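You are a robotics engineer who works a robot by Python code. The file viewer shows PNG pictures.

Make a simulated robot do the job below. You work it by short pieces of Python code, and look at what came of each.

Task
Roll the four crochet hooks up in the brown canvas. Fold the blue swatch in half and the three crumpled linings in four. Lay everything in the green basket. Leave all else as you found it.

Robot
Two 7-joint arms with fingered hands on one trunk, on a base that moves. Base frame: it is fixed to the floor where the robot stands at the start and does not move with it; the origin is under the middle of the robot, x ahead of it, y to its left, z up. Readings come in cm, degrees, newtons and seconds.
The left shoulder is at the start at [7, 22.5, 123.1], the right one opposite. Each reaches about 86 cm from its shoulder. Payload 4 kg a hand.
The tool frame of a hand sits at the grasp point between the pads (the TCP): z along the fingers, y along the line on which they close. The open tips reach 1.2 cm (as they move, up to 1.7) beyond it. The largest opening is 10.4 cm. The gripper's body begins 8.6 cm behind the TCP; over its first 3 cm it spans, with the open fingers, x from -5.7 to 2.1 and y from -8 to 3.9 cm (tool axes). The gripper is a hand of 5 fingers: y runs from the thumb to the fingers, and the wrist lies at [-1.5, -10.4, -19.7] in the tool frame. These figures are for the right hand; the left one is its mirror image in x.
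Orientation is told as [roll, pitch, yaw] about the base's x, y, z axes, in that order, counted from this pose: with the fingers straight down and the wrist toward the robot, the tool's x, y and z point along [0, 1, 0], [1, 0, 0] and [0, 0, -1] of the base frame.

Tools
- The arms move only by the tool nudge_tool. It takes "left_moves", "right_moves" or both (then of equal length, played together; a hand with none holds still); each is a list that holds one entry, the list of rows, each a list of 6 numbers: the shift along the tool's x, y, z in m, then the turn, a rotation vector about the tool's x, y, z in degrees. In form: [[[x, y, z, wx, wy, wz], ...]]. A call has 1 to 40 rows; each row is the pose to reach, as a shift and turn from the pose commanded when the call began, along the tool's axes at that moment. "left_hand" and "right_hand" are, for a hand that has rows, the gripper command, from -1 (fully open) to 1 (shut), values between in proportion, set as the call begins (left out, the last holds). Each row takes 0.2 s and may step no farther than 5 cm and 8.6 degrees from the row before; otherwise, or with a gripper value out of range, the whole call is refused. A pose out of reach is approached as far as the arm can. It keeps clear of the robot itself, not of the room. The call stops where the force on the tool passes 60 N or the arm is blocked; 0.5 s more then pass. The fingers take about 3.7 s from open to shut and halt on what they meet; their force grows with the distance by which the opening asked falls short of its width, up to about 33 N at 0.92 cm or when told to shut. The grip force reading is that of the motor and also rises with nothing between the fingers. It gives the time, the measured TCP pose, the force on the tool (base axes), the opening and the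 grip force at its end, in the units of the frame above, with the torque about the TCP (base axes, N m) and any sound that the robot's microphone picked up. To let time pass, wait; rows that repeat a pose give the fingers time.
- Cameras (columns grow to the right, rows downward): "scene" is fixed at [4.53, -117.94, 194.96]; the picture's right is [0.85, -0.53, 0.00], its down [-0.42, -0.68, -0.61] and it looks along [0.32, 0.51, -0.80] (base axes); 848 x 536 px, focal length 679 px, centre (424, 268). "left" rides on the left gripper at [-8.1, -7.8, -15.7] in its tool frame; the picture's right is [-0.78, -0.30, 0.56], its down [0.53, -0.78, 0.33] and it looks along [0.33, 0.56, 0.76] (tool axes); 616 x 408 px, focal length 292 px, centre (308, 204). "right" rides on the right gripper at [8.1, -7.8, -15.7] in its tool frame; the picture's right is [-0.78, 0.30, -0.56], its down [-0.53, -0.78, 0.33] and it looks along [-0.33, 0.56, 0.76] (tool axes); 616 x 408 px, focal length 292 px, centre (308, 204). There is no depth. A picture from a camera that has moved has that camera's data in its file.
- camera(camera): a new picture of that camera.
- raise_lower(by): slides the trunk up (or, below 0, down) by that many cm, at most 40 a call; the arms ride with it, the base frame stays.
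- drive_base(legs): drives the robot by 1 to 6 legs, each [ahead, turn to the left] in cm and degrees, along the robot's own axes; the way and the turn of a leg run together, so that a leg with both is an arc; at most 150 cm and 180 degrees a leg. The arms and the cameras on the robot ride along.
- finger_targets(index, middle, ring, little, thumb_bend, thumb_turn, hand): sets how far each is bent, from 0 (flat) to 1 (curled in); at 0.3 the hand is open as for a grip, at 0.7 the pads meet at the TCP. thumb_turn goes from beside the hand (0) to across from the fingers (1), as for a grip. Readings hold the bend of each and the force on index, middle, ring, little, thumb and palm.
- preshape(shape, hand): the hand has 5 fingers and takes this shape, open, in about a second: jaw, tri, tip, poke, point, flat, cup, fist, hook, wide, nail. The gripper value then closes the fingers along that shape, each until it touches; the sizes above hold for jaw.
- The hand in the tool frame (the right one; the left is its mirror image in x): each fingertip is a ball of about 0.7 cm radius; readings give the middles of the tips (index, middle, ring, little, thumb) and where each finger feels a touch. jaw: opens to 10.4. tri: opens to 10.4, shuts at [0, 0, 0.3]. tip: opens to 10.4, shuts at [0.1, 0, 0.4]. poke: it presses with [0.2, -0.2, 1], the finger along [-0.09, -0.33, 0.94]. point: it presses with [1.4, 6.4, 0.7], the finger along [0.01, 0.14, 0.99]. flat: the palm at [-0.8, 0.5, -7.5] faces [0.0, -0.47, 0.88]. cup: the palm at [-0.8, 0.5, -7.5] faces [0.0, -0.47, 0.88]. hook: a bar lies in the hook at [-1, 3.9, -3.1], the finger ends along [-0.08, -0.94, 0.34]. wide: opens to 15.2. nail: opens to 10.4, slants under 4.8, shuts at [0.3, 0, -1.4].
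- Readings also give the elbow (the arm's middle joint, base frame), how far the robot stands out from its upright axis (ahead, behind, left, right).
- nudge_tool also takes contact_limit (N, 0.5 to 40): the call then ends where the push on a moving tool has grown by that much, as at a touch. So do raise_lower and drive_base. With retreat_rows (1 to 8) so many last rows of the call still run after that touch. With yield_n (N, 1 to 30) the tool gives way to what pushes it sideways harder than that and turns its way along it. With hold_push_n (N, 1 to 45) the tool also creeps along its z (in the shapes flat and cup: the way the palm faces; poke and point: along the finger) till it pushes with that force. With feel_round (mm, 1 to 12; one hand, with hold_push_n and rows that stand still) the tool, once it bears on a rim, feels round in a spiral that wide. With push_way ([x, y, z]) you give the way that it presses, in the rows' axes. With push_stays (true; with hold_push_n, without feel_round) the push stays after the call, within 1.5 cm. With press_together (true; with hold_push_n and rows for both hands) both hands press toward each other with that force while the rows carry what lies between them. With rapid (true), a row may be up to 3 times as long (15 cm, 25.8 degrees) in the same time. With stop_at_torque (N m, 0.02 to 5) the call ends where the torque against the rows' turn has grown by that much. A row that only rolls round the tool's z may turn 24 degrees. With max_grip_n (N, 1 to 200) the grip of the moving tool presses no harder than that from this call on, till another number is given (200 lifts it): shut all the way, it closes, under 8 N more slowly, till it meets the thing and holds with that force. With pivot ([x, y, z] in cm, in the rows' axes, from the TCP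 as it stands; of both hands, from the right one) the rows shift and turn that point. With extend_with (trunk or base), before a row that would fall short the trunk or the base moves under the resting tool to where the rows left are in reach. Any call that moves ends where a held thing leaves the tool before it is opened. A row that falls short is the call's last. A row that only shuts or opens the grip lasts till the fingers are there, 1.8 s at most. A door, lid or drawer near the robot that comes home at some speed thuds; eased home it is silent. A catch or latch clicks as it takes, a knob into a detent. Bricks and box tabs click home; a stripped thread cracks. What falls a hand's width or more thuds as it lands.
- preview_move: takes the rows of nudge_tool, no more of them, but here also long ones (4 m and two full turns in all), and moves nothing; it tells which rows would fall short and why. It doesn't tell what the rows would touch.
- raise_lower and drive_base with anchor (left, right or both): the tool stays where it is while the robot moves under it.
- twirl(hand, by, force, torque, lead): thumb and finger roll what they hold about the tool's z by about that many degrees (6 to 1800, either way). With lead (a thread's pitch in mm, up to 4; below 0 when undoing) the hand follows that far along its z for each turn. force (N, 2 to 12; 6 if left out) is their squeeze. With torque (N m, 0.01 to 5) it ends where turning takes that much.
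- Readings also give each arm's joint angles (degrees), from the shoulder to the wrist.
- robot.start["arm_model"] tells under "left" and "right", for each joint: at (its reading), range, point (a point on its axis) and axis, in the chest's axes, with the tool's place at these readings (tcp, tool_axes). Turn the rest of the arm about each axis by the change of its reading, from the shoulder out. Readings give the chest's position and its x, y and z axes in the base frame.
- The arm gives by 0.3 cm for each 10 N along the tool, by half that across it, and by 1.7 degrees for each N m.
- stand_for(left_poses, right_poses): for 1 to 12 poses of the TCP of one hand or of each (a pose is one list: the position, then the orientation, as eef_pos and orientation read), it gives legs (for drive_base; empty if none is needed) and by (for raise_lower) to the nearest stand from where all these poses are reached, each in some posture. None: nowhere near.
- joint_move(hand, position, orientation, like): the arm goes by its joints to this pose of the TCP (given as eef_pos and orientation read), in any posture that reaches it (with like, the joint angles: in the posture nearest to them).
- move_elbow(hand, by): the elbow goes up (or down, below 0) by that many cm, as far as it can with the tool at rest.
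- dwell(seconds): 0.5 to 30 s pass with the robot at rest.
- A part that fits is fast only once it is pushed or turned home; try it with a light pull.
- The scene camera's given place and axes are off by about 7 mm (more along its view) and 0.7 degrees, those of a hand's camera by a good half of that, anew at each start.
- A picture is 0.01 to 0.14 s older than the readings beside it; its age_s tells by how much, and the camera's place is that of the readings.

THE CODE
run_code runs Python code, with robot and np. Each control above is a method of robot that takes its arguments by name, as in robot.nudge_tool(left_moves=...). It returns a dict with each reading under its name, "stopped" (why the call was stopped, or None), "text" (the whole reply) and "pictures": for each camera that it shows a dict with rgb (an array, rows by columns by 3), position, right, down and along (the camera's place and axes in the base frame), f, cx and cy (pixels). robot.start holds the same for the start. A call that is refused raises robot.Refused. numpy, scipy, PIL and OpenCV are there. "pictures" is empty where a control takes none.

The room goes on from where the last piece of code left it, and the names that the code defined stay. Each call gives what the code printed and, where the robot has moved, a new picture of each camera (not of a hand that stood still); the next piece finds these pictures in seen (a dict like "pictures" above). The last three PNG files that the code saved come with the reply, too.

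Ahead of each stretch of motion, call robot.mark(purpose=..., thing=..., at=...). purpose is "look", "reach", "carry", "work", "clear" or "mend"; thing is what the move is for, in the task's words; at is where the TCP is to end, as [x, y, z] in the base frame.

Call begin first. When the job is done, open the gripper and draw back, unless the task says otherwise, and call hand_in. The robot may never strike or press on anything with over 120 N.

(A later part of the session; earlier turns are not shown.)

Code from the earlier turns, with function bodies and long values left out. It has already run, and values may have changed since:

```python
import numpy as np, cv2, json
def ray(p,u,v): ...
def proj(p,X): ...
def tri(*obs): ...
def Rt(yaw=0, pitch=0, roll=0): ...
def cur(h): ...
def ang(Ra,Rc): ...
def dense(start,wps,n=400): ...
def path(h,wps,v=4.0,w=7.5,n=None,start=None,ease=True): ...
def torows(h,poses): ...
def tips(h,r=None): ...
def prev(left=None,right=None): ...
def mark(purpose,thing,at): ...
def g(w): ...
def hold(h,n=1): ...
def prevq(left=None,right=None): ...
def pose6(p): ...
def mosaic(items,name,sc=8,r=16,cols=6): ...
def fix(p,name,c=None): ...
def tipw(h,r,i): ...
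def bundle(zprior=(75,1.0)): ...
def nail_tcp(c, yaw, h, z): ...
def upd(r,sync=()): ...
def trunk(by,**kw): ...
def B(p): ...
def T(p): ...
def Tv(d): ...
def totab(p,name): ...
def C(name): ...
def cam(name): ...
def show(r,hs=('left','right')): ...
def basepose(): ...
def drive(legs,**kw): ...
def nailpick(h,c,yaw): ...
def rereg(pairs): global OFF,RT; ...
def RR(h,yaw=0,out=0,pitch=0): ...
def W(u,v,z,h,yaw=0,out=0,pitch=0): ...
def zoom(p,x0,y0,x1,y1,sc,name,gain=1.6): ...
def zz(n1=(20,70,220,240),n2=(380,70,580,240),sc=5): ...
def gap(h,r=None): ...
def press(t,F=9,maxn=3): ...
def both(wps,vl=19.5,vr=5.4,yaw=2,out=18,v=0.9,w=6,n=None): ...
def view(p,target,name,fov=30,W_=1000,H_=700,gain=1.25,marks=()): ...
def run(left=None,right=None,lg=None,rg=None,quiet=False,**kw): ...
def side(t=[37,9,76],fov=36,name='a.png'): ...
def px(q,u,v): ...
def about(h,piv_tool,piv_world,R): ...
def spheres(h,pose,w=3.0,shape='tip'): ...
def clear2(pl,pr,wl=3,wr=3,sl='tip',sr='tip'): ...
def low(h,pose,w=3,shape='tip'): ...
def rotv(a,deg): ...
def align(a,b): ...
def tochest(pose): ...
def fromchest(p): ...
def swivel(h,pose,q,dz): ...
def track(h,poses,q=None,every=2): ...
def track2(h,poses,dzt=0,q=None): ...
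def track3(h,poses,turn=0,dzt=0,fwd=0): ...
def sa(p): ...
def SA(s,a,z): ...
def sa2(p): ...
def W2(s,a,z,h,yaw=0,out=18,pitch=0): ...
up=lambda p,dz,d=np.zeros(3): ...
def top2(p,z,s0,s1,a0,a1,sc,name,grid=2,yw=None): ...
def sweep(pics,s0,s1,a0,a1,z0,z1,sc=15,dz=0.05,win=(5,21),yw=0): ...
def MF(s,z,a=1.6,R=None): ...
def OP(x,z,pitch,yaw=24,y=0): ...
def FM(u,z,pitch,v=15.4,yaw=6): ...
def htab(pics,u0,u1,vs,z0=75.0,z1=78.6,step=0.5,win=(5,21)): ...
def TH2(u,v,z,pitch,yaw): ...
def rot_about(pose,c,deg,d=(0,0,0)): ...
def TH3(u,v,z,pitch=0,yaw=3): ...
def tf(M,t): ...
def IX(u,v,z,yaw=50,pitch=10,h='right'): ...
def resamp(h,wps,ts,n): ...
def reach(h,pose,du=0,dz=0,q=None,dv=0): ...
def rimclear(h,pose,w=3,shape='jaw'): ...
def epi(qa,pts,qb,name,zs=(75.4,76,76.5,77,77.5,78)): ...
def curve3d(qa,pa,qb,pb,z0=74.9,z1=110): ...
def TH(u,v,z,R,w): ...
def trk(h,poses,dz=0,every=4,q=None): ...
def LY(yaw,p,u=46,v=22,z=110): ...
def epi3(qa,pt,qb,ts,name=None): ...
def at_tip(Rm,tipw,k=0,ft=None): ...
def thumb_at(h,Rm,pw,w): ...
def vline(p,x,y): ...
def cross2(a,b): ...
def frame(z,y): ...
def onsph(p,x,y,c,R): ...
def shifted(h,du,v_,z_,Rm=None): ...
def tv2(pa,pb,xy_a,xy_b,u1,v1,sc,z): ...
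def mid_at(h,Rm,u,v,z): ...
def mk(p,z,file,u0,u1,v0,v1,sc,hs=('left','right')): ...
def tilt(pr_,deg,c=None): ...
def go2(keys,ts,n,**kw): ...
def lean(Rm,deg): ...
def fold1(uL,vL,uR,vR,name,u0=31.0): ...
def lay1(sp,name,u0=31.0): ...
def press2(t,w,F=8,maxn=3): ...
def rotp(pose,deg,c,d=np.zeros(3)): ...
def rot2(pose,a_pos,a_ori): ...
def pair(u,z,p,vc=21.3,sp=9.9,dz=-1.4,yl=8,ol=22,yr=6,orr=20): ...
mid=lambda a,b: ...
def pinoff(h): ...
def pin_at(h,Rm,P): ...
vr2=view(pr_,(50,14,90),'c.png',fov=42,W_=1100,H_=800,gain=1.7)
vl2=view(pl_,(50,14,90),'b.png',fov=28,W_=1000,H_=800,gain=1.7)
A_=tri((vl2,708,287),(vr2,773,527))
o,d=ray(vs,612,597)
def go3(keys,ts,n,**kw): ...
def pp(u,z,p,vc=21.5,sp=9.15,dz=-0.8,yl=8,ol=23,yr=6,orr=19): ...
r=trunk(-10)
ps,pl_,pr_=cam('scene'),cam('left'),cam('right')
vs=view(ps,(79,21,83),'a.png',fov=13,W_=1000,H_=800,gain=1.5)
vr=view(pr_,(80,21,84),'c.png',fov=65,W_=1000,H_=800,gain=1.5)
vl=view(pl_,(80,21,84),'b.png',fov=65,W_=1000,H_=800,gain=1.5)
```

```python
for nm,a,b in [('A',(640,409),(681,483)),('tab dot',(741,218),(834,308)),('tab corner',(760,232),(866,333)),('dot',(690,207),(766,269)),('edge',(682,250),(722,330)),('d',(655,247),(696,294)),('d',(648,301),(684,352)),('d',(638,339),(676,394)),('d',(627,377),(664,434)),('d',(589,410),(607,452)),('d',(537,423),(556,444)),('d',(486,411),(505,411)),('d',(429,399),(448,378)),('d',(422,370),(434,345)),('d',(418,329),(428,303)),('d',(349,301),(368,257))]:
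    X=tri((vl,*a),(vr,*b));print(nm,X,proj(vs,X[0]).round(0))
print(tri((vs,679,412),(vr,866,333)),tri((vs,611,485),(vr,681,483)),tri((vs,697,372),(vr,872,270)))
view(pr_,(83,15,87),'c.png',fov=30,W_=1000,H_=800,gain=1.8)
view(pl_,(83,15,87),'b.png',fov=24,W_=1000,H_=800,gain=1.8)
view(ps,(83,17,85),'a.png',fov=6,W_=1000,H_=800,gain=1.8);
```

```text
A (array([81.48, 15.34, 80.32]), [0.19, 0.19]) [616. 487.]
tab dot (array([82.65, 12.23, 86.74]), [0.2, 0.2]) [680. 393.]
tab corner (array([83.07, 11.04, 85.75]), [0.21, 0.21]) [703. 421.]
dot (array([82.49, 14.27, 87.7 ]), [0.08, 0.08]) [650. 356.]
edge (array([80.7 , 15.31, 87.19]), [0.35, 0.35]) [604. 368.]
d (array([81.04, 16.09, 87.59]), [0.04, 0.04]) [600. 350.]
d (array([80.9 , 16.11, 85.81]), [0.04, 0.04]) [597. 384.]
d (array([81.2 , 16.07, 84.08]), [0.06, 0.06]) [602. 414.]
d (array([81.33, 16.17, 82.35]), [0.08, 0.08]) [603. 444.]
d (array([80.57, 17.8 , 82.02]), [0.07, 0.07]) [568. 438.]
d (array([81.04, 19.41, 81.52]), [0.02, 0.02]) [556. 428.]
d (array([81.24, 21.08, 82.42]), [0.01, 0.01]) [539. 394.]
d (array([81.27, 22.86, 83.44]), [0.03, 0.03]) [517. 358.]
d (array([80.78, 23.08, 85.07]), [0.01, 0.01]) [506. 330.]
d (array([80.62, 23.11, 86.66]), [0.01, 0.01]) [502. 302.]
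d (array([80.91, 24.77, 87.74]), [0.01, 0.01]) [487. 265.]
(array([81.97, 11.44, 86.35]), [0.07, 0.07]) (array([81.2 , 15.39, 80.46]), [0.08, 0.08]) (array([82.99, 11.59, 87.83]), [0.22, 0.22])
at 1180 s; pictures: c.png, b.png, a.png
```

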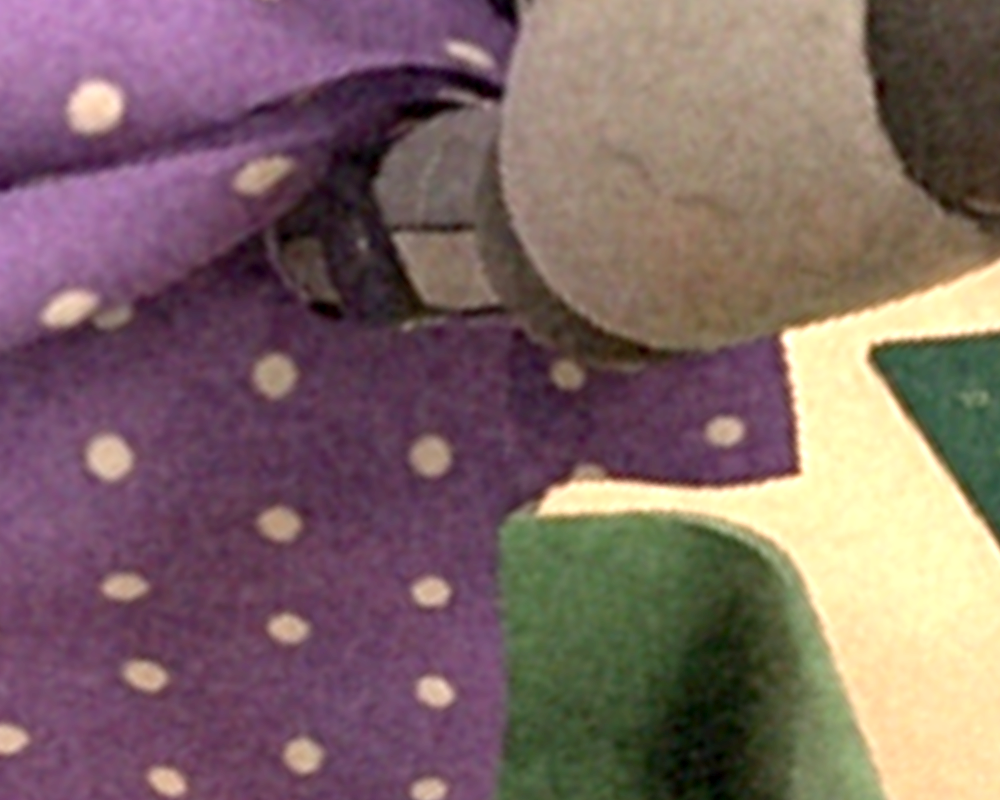

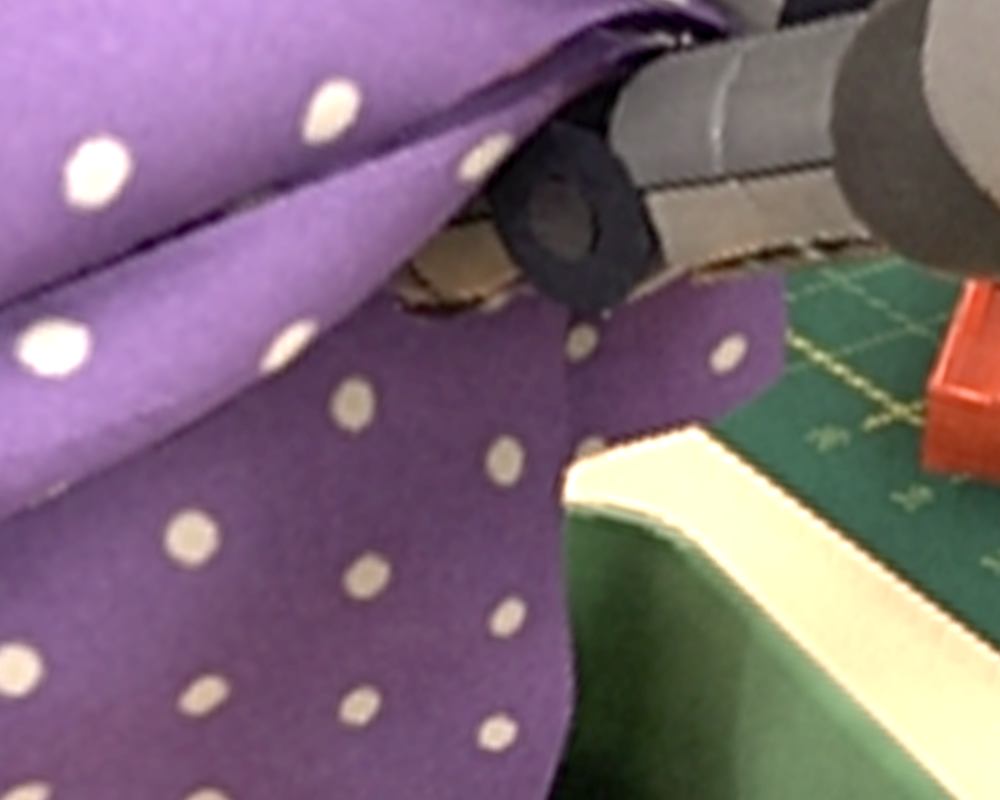

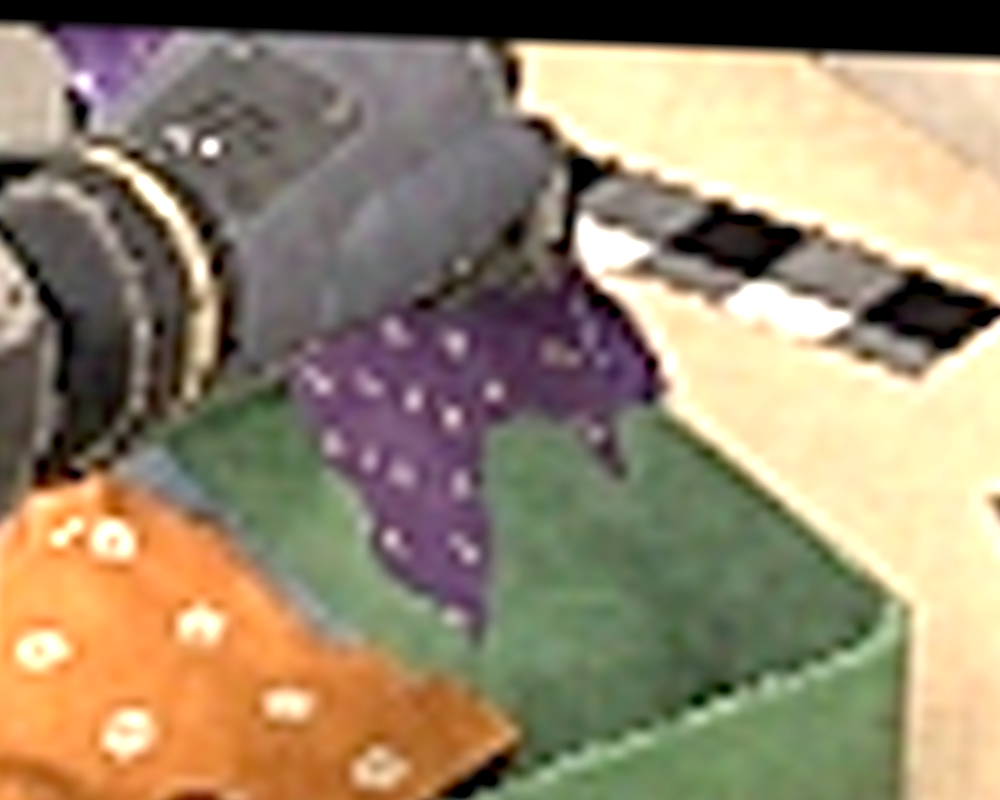

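```python
mark('mend','purple lining: free the trapped pleat over the free table',(51,13,94))
r=go3([dict(u=75,z=94,p=-32,vc=21,dz=-0.6,ol=25,orr=19),dict(u=63,z=95,p=-20,vc=19.5,dz=-0.3,ol=30,orr=19),dict(u=52,z=94,p=-8,vc=18,dz=0,ol=35,orr=19)],[0,0.28,0.64,1],20)
ps,pl_,pr_=cam('scene'),cam('left'),cam('right')
vs=view(ps,(52,18,89),'a.png',fov=10,W_=1000,H_=800,gain=1.5)
vr=view(pr_,(52,18,91),'c.png',fov=65,W_=1000,H_=800,gain=1.5)
vl=view(pl_,(52,18,91),'b.png',fov=65,W_=1000,H_=800,gain=1.5)
```

```text
clear 1.9 span 9.12 9.39
t 1184.4 stopped: None chest z 112.87
  left uvz [52.09 22.45 94.12] rpy [-33.6  -8.4  -7.9] F [1.1 1.3 0.6] w 0.0 gf 6.0 ff [0.0, 0.0, 0.1, 0.0, 0.0, 0.0]
    idx [52.43 22.01 93.94] thb [51.63 23.06 93.4 ] mid [51.8 26.6 98.5] q [51, 56, -53, 122, 58, -50, 61] elb [ 23.  60. 101.]
  right uvz [50.23 13.1  93.83] rpy [18.1 -7.7  6. ] F [ 0.5  1.3 -2. ] w 1.03 gf 14.4 ff [0.1, 0.0, 0.1, 0.0, 0.1, 0.0]
    idx [52.74 13.52 93.72] thb [51.28 13.35 94.11] mid [49.5 10.4 99.1] q [54, 24, -56, 124, 28, -91, 73] elb [ 34. -23.  95.]
  | stops so far: 1
at 1185 s; pictures: scene, right, left, a.png, c.png, b.png
```

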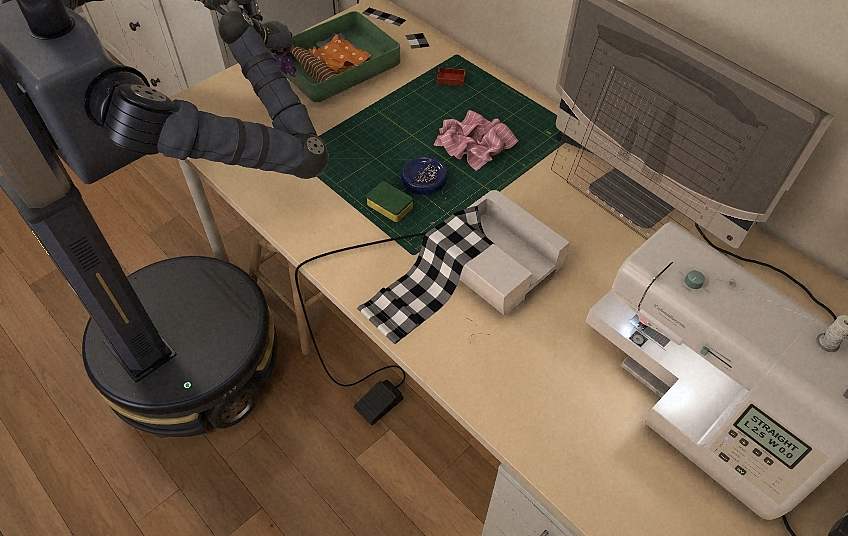

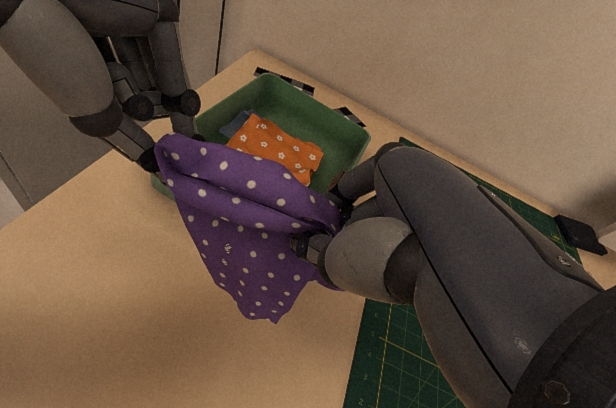

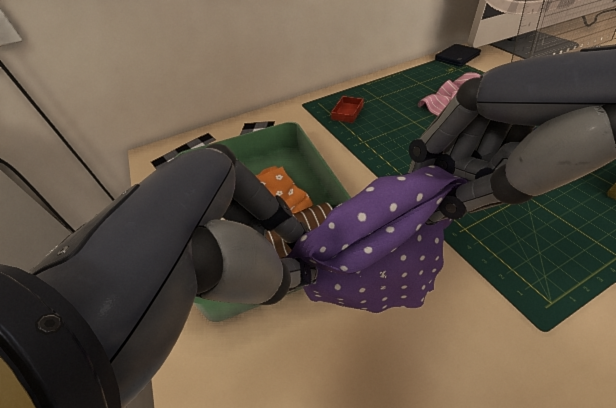

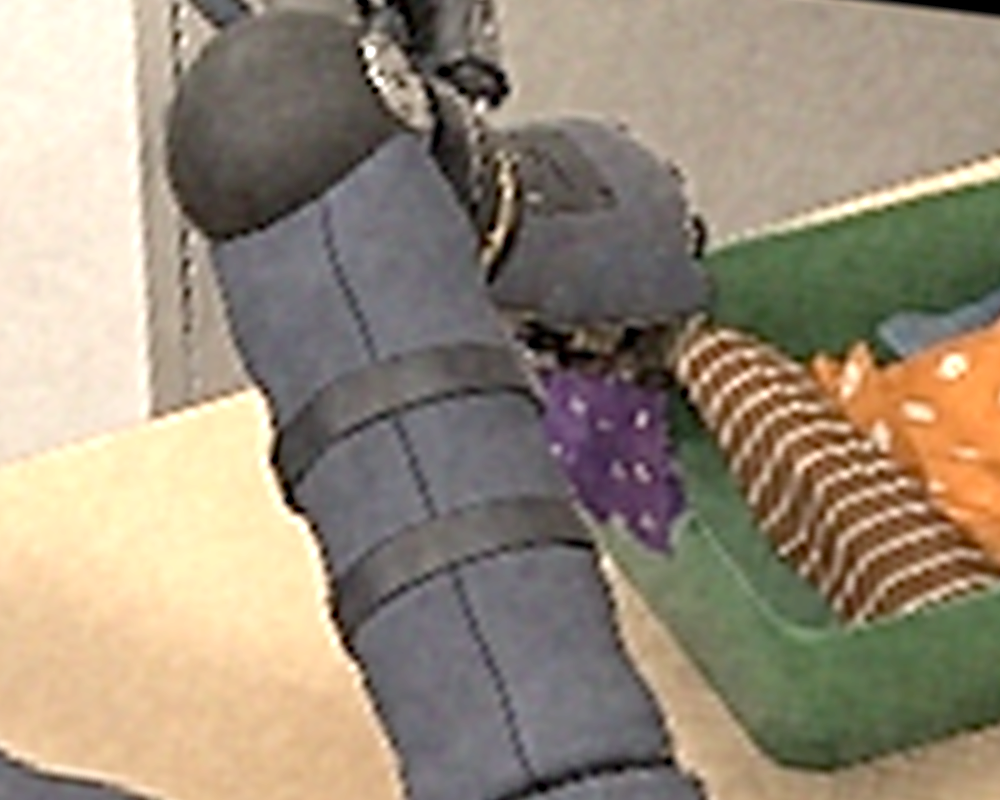

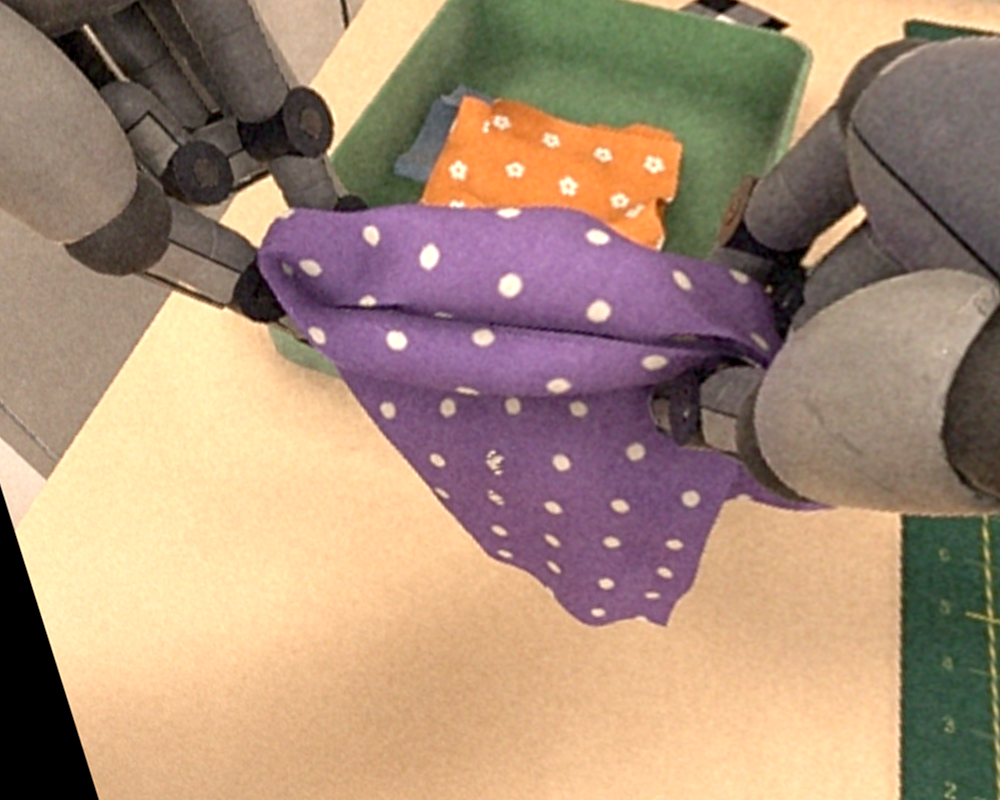

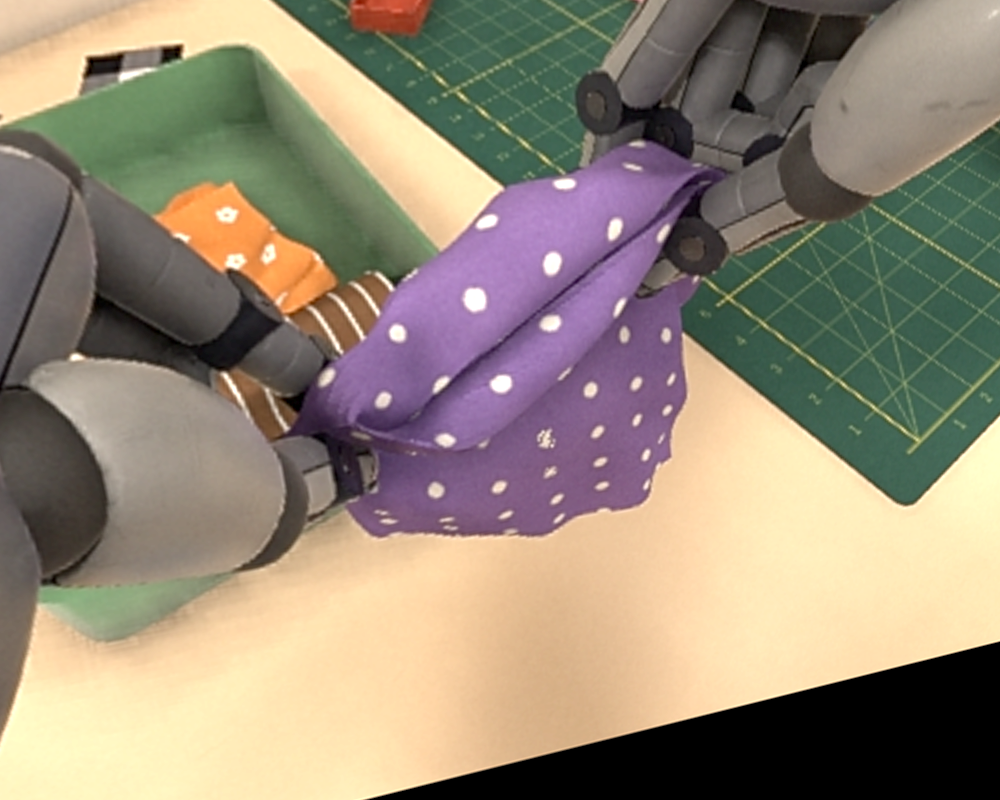

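```python
for nm,a,b in [('far',(552,263),(510,286)),('far',(475,299),(430,257)),('far',(615,229),(598,310)),('far',(487,221),(510,212)),('far',(565,184),(598,237)),('far',(398,333),(372,235)),('near',(550,323),(483,338)),('near',(501,384),(397,340)),('near',(620,307),(559,385)),('near',(664,233),(654,362)),('near',(445,440),(317,335)),('C',(340,425),(265,260)),('M',(722,175),(775,355))]:
    print(nm,*tri((vl,*a),(vr,*b)))
for o,orr in ((40,19),(45,19),(50,19),(45,24)):
    b=pin_at('right',RR('right',6,orr,-8),(52,13.43,93.9))
    print(o,orr,clear2(W(51.5,17.6,95.5,'left',8,o,-8),b,6,0.3),clear2(W(51.5,17.6,95.5,'left',8,o,-8),b,0.3,5))
```

```text
far [50.89 17.42 97.24] [0.02, 0.02]
far [51.22 19.3  97.12] [0.0, 0.0]
far [50.85 15.58 97.18] [0.0, 0.0]
far [52.53 17.95 97.59] [0.01, 0.01]
far [52.19 15.97 97.79] [0.01, 0.01]
far [51.82 20.94 96.67] [0.01, 0.01]
near [50.35 17.85 96.  ] [0.02, 0.02]
near [49.87 19.66 95.78] [0.0, 0.0]
near [49.92 16.02 95.63] [0.01, 0.01]
near [50.46 14.24 96.52] [0.01, 0.01]
near [49.53 21.43 95.68] [0.0, 0.0]
C [50.75 23.11 96.34] [0.06, 0.06]
M [50.82 12.06 97.  ] [0.11, 0.11]
40 19 (2.6, [41.0, 23.0, 113.0]) (2.1, [52.0, 17.0, 95.0])
45 19 (3.0, [55.0, 17.0, 96.0]) (2.1, [52.0, 17.0, 96.0])
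50 19 (3.0, [55.0, 17.0, 96.0]) (2.2, [52.0, 17.0, 96.0])
45 24 (3.1, [55.0, 17.0, 96.0]) (2.1, [52.0, 17.0, 96.0])
at 1185 s; pictures: none, as the robot has not moved
```

```python
PLg=W(51.5,17.7,94.9,'left',7,40,-8)
mark('mend','purple lining: hold the closed edges at their middle',PLg[0])
pl=hold('left',5)+path('left',[W(51.7,21.5,95.6,'left',8,37,-8),PLg],n=8)
print(min(clear2(a,cur('right'),6,0.3)[0] for a in pl))
r=run(left=pl,lg=g(6.2))
ps,pl_,pr_=cam('scene'),cam('left'),cam('right')
vr=view(pr_,(52,17,91),'c.png',fov=65,W_=1000,H_=800,gain=1.5)
vl=view(pl_,(52,17,91),'b.png',fov=65,W_=1000,H_=800,gain=1.5)
```

```text
2.4
t 1188.6 stopped: None chest z 112.87
  left uvz [51.49 17.77 94.87] rpy [-38.7  -8.6  -7.3] F [1.9 2.2 0.5] w 6.07 gf 0.1 ff [0.0, 0.0, 0.0, 0.0, 0.0, 0.0]
    idx [55.25 17.01 95.12] thb [47.61 18.06 94.02] mid [51.2 21.5 98. ] q [50, 49, -53, 123, 52, -51, 68] elb [25. 58. 99.]
  | stops so far: 1
at 1189 s; pictures: scene, left, c.png, b.png
```

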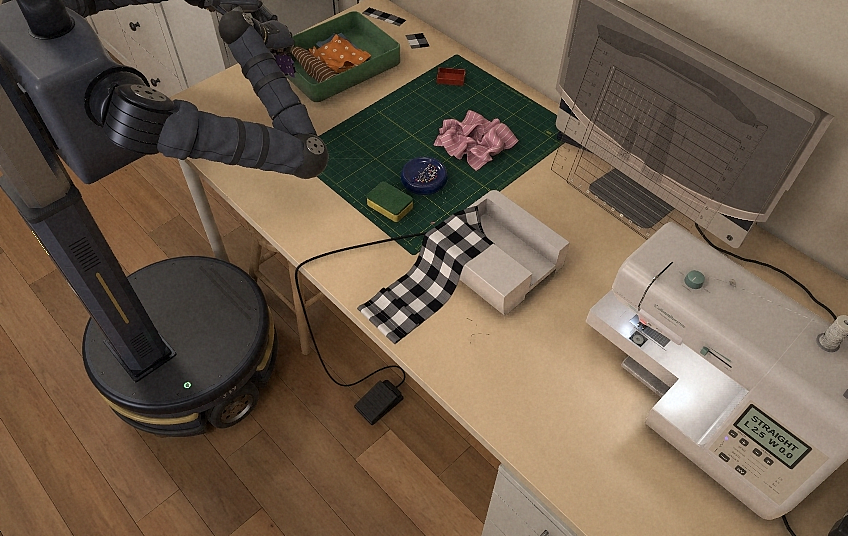

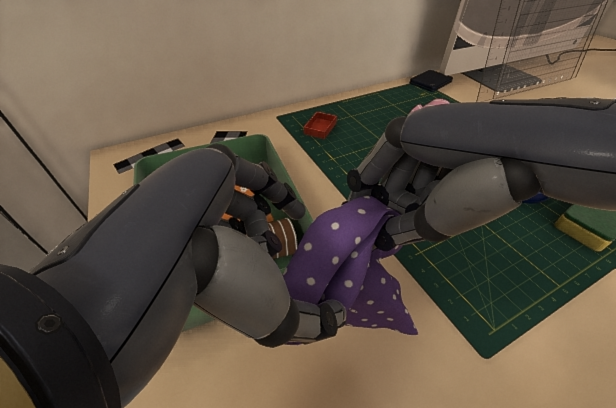

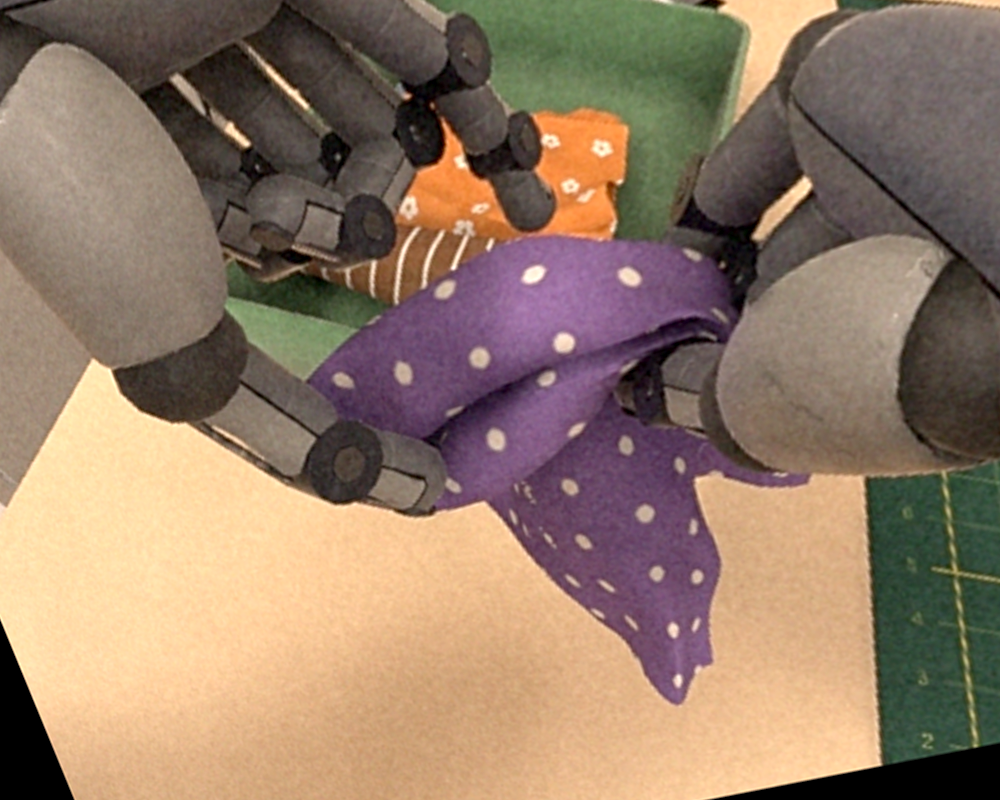

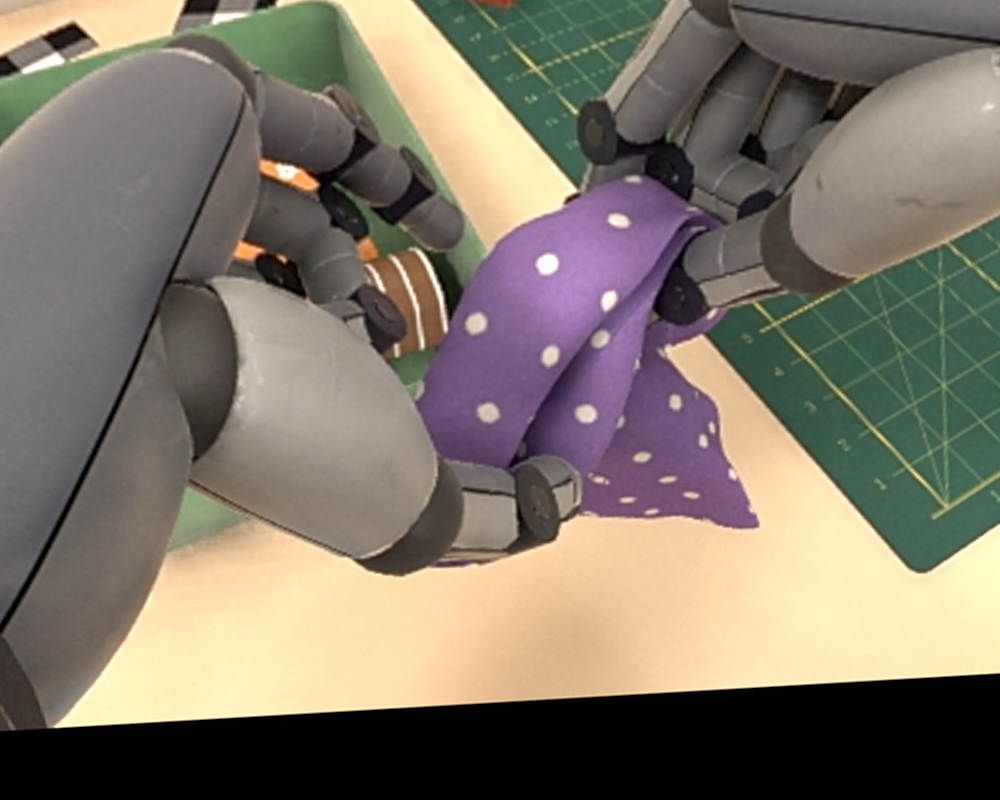

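```python
for nm,a,b in [('far',(547,263),(533,274)),('far',(476,323),(444,289)),('far',(550,356),(480,357)),('far',(609,300),(564,343)),('far',(488,412),(403,373)),('far',(618,220),(629,276)),('near',(586,413),(496,439)),('near',(600,339),(546,379)),('near',(637,365),(576,430)),('lobe',(759,526),(678,703))]:
    print(nm,*tri((vl,*a),(vr,*b)))
```

```text
far [51.38 16.16 97.15] [0.01, 0.01]
far [51.17 18.04 96.4 ] [0.0, 0.0]
far [49.81 16.92 96.1 ] [0.01, 0.01]
far [50.16 15.25 96.67] [0.01, 0.01]
far [49.57 18.59 95.32] [0.01, 0.01]
far [51.56 14.23 97.38] [0.0, 0.0]
near [48.9  16.36 94.48] [0.02, 0.02]
near [49.9  15.51 95.66] [0.02, 0.02]
near [49.34 14.7  94.75] [0.01, 0.01]
lobe [46.2  10.59 86.54] [0.01, 0.01]
at 1189 s; pictures: none, as the robot has not moved
```

```python
PLg=W(50.7,17.1,93.7,'left',7,54,-8)
print(clear2(PLg,cur('right'),0.3,0.3),clear2(PLg,cur('right'),6,0.3),clear2(PLg,cur('right'),0.3,6),reach('left',PLg))
r=run(left=path('left',[PLg],n=5),quiet=True)
r=run(left=hold('left',12),lg=1,max_grip_n=14)
print(r['left_fingertips'])
PL2=pin_at('left',RR('left',7,24,-8),(51,19.5,96.5))
PR1=W(50.3,9.5,96,'right',6,30,-8);PR2=W(51,6.5,97,'right',5,42,-8)
pr=hold('right',4)+path('right',[PR1,PR2],n=11);pl=hold('left',7)+path('left',[PL2],n=8)
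print(min(clear2(a,b,0.3,5)[0] for a,b in zip(pl,pr)))
r=run(left=pl,right=pr,rg=g(6))
ps,pl_,pr_=cam('scene'),cam('left'),cam('right')
vs=view(ps,(52,18,90),'a.png',fov=10,W_=1000,H_=800,gain=1.5)
vr=view(pr_,(51,17,91),'c.png',fov=60,W_=1000,H_=800,gain=1.5)
vl=view(pl_,(51,17,91),'b.png',fov=60,W_=1000,H_=800,gain=1.5)
```

```text
(1.4, [51.0, 17.0, 94.0]) (2.4, [54.0, 16.0, 94.0]) (2.0, [51.0, 17.0, 94.0]) ([42, 52, -52, 120, 60, -34, 65], 0.0, [22.0, 48.0, -15.0])
t 1195.5 stopped: None chest z 112.87
  left uvz [50.73 17.17 93.69] rpy [-52.6  -8.6  -6.9] F [1.5 1.1 0.9] w 0.0 gf 14.6 ff [0.0, 0.0, 0.0, 0.1, 0.0, 0.1]
    idx [51.41 16.58 93.55] thb [49.82 16.98 93.37] mid [50.7 22.4 96.4] q [42, 52, -51, 121, 58, -34, 65] elb [22. 59. 98.]
  | stops so far: 1
[[-0.1, 0.72, 0.55], [0.94, -0.25, -5.84], [2.54, -0.47, -6.5], [3.66, -0.58, -7.0], [-0.03, -0.92, 0.34]]
1.7
t 1199.7 stopped: None chest z 112.96
  left uvz [51.08 19.78 96.92] rpy [-22.7  -8.7  -7.1] F [-0.1  0.7  1. ] w 0.0 gf 13.8 ff [0.0, 0.0, 0.0, 0.1, 0.0, 0.1]
    idx [51.82 19.38 96.57] thb [50.2  19.73 96.48] mid [ 50.5  23.  101.8] q [60, 47, -56, 127, 49, -70, 69] elb [ 27.  57. 102.]
  right uvz [51.06  6.5  96.96] rpy [40.9 -7.9  5. ] F [ 0.8 -0.3 -4.6] w 6.03 gf 0.0 ff [0.0, 0.1, 0.0, 0.0, 0.1, 0.1]
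    idx [54.66  7.09 97.16] thb [47.3   6.34 96.18] mid [50.5  2.7 99.8] q [39, 41, -37, 128, 47, -65, 69] elb [ 26. -32.  94.]
  | stops so far: 1
at 1200 s; pictures: scene, right, left, a.png, c.png, b.png
```

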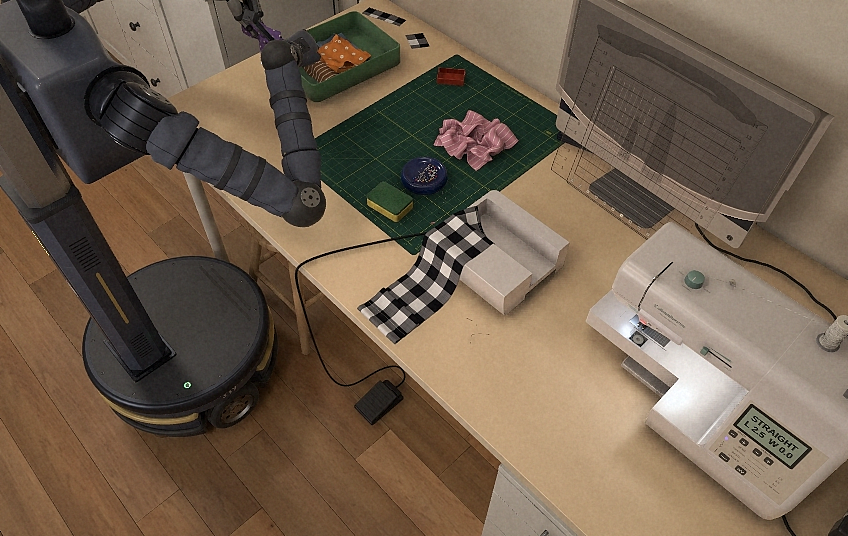

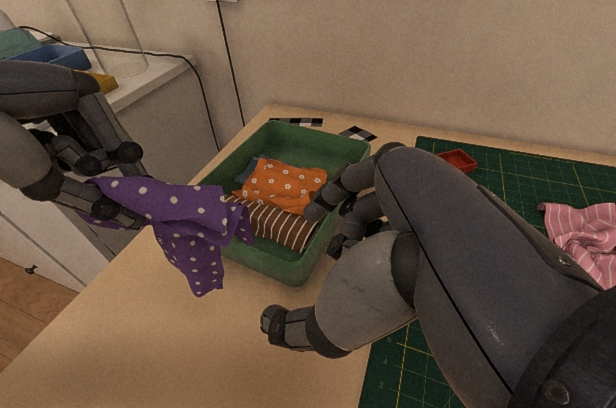

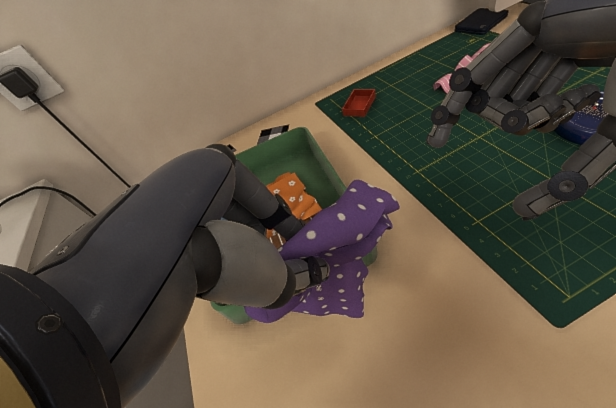

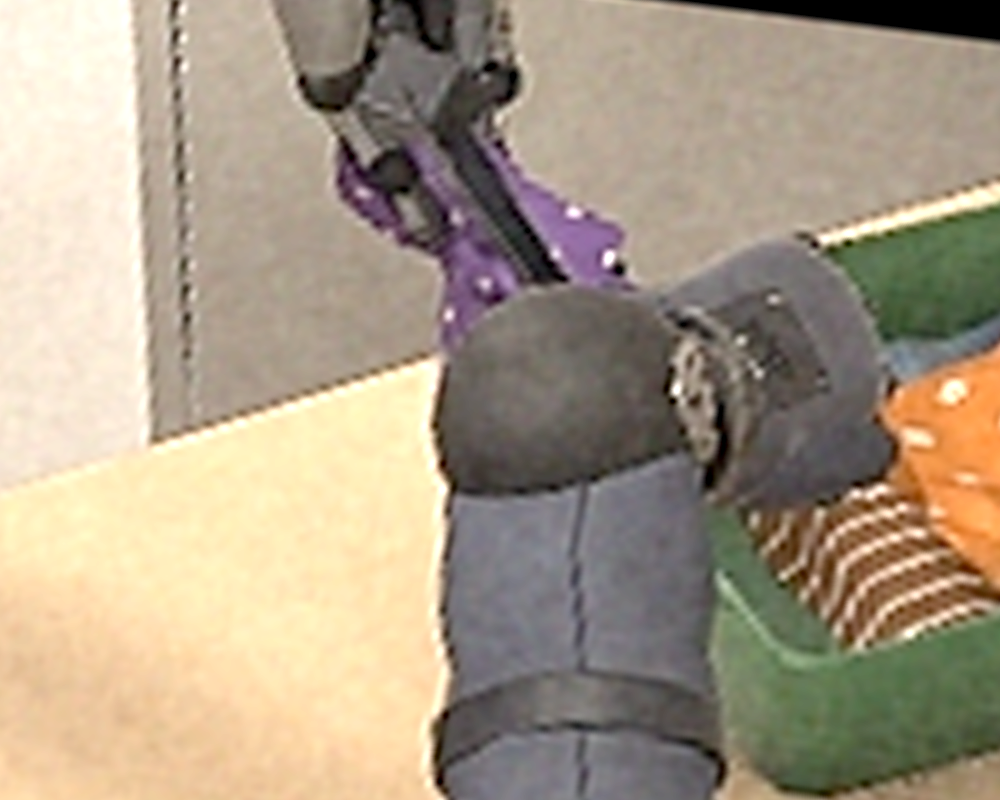

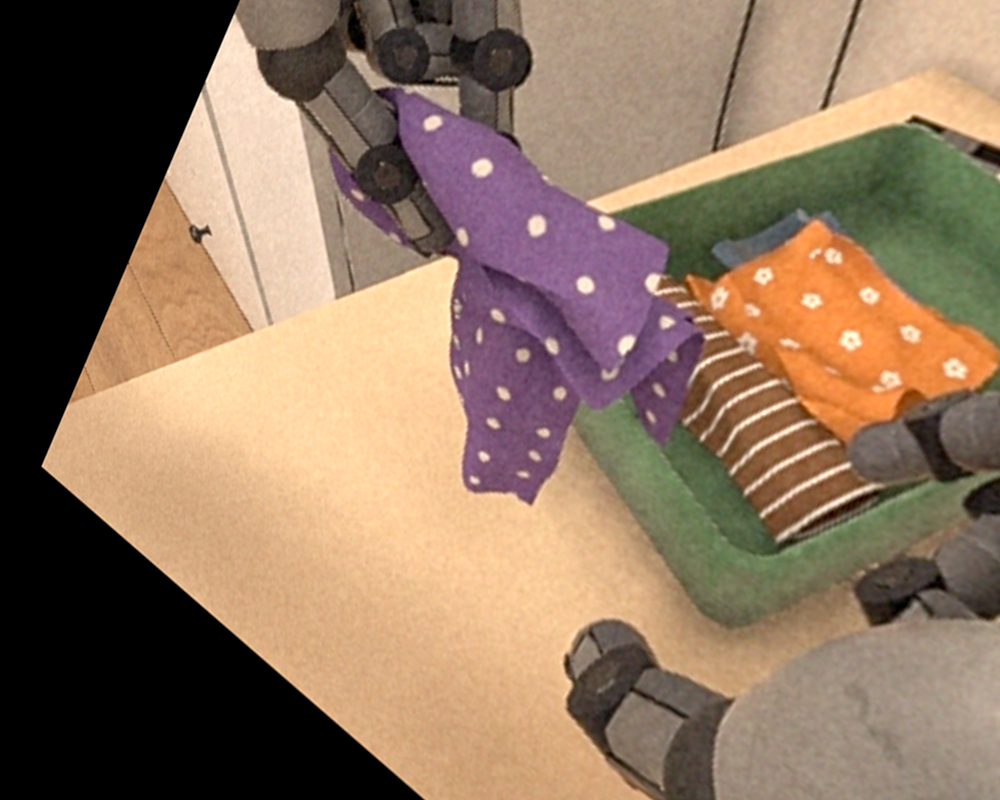

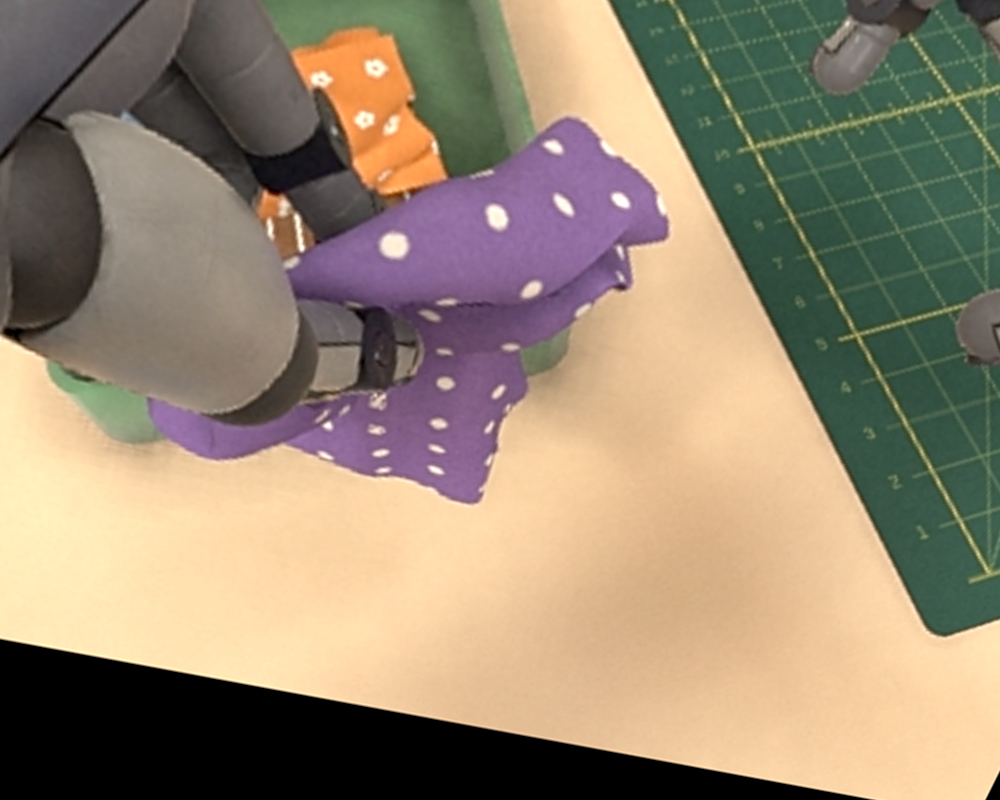

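```python
vr=view(pr_,(52.5,16,93),'c.png',fov=32,W_=1100,H_=1000,gain=1.9)
vl=view(pl_,(52,16,94),'b.png',fov=36,W_=1100,H_=900,gain=1.7)
print(pl_['position'],pr_['position'])
```

```text
[ 40.7102156   19.66451783 112.79833406] [ 42.16442766   1.34696772 112.09195904]
at 1200 s; pictures: c.png, b.png
```

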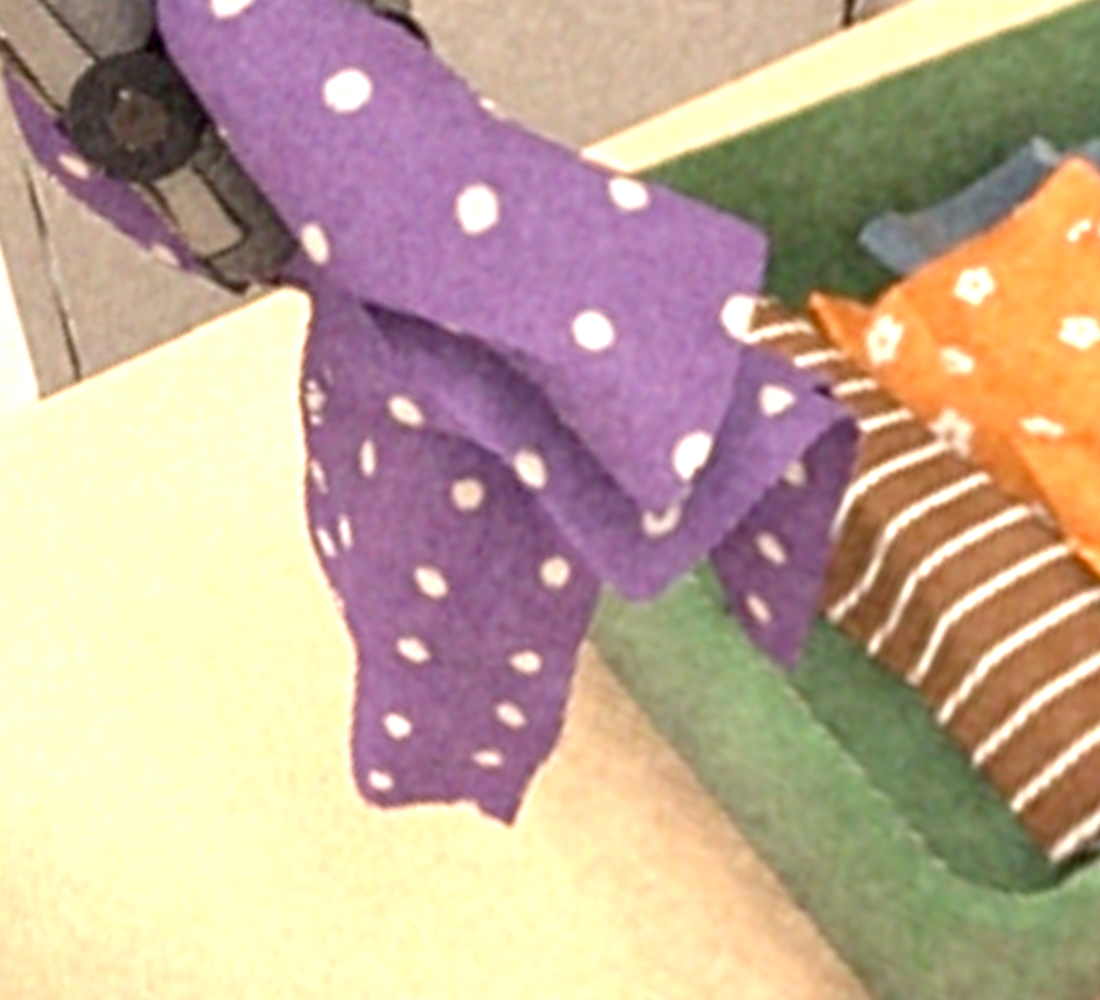

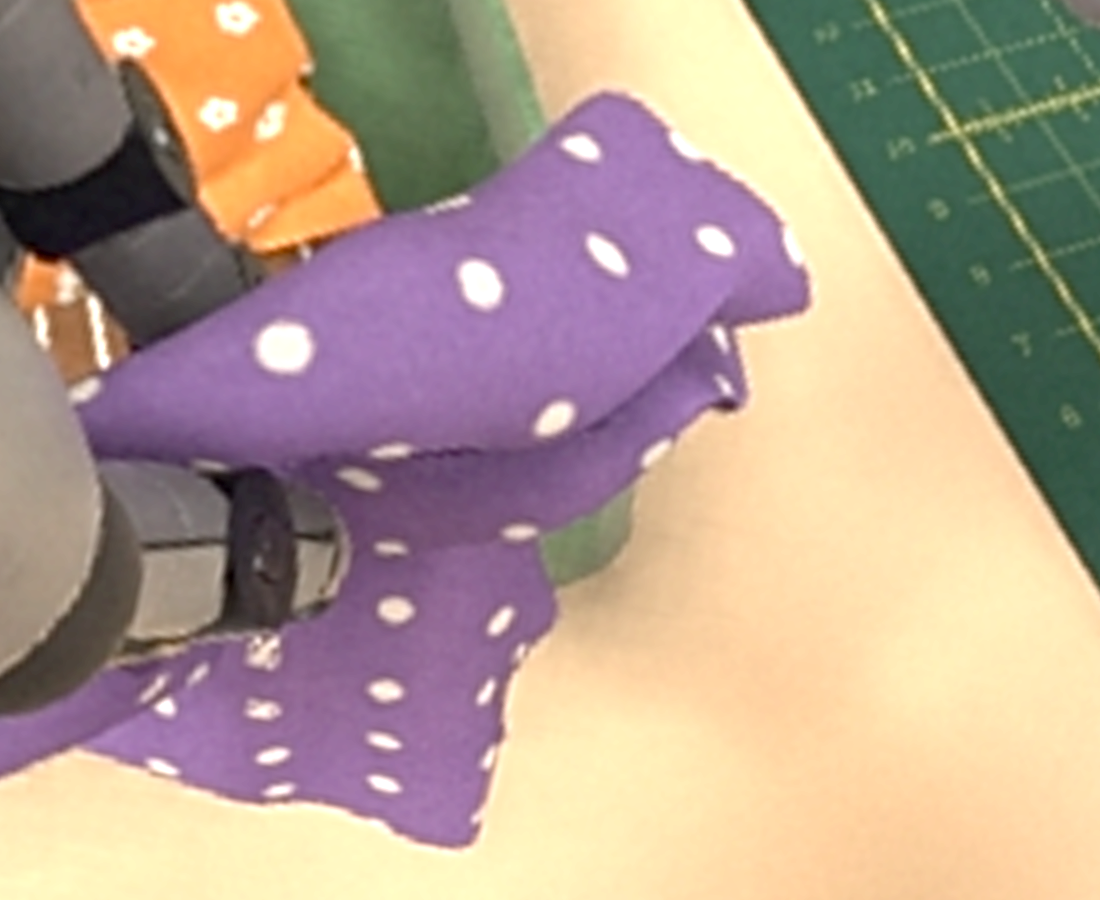

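```python
L_=[(478,822),(488,757),(485,690),(521,652),(501,620),(396,609),(386,690),(382,741),(382,783),(380,825),(470,845),(555,625),(505,700),(520,531),(655,453)]
R_=[(380,779),(397,724),(412,649),(430,581),(467,493),(554,572),(525,661),(510,714),(487,758),(474,803),(513,826),(368,803),(405,409),(530,468)]
for b in R_:
    c=sorted([(tri((vl,*a),(vr,*b))[1][0],a,tri((vl,*a),(vr,*b))[0].tolist()) for a in L_])[:2]
    print(b,c)
o,d=ray(vr,513,826)
for z in (85,86,87,88):X=o+d*(z-o[2])/d[2];print(X.round(1),proj(vl,X).round(0))
o,d=ray(vr,790,668)
for z in (86,88,90,92):X=o+d*(z-o[2])/d[2];print('D',X.round(1),proj(vl,X).round(0))
```

```text
(380, 779) [(0.05, (478, 822), [50.32, 17.8, 86.05]), (0.2, (470, 845), [50.29, 18.02, 85.65])]
(397, 724) [(0.01, (488, 757), [50.61, 17.47, 87.76]), (0.12, (382, 783), [51.56, 19.11, 85.34])]
(412, 649) [(0.02, (485, 690), [50.93, 17.36, 89.53]), (0.08, (382, 741), [51.73, 18.97, 87.2])]
(430, 581) [(0.02, (501, 620), [51.12, 17.01, 91.29]), (0.14, (555, 625), [50.65, 16.41, 92.01])]
(467, 493) [(0.07, (520, 531), [51.49, 16.61, 93.16]), (0.13, (655, 453), [50.69, 15.03, 95.21])]
(554, 572) [(0.09, (520, 531), [52.69, 16.27, 91.02]), (0.12, (655, 453), [51.67, 14.59, 93.52])]
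(525, 661) [(0.06, (501, 620), [52.46, 16.69, 88.72]), (0.23, (555, 625), [51.87, 16.04, 89.63])]
(510, 714) [(0.01, (521, 652), [52.07, 16.46, 88.0]), (0.1, (386, 690), [53.53, 18.57, 84.68])]
(487, 758) [(0.06, (505, 700), [51.88, 16.81, 86.65]), (0.1, (382, 741), [53.19, 18.85, 83.3])]
(474, 803) [(0.01, (488, 757), [51.78, 17.22, 84.88]), (0.11, (382, 783), [52.98, 19.04, 81.82])]
(513, 826) [(0.01, (382, 783), [53.73, 19.01, 80.27]), (0.12, (488, 757), [52.38, 17.11, 83.65])]
(368, 803) [(0.0, (470, 845), [50.19, 17.99, 85.3]), (0.16, (478, 822), [50.22, 17.77, 85.73])]
(405, 409) [(0.01, (655, 453), [50.02, 15.39, 96.6]), (0.18, (520, 531), [50.68, 16.87, 94.88])]
(530, 468) [(0.25, (655, 453), [51.24, 14.94, 95.01]), (0.49, (520, 531), [52.11, 16.53, 92.92])]
[52.  16.4 85. ] [529. 728.]
[51.7 15.8 86. ] [566. 714.]
[51.3 15.3 87. ] [605. 700.]
[50.9 14.7 88. ] [647. 684.]
D [57.4 15.7 86. ] [475. 443.]
D [56.2 14.6 88. ] [550. 419.]
D [55.  13.5 90. ] [636. 391.]
D [53.9 12.4 92. ] [737. 358.]
at 1200 s; pictures: none, as the robot has not moved
```

```python
for y,o in ((40,55),(35,45),(40,40),(30,60)):
    P=W(51.5,17.2,86.0,'right',y,o,0)
    print(y,o,reach('right',P),rimclear('right',P,3.2,'tip'),clear2(cur('left'),P,0.3,3.2),low('right',P,3.2))
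```

```text
40 55 ([44, 24, -50, 85, 94, -56, 13], 0.0, [29.0, -34.0, -21.0]) 3.1 (7.0, [52.0, 19.0, 97.0]) 83.2
35 45 ([46, 26, -52, 94, 78, -55, 27], 0.0, [30.0, -35.0, -20.0]) 3.9 (5.8, [52.0, 19.0, 97.0]) 84.19
40 40 ([49, 25, -54, 92, 78, -58, 22], 0.0, [31.0, -35.0, -19.0]) 4.3 (5.0, [52.0, 19.0, 97.0]) 84.7
30 60 ([39, 27, -48, 92, 89, -47, 23], 0.0, [27.0, -36.0, -23.0]) 3.1 (7.9, [52.0, 19.0, 97.0]) 82.72
at 1200 s; pictures: none, as the robot has not moved
```

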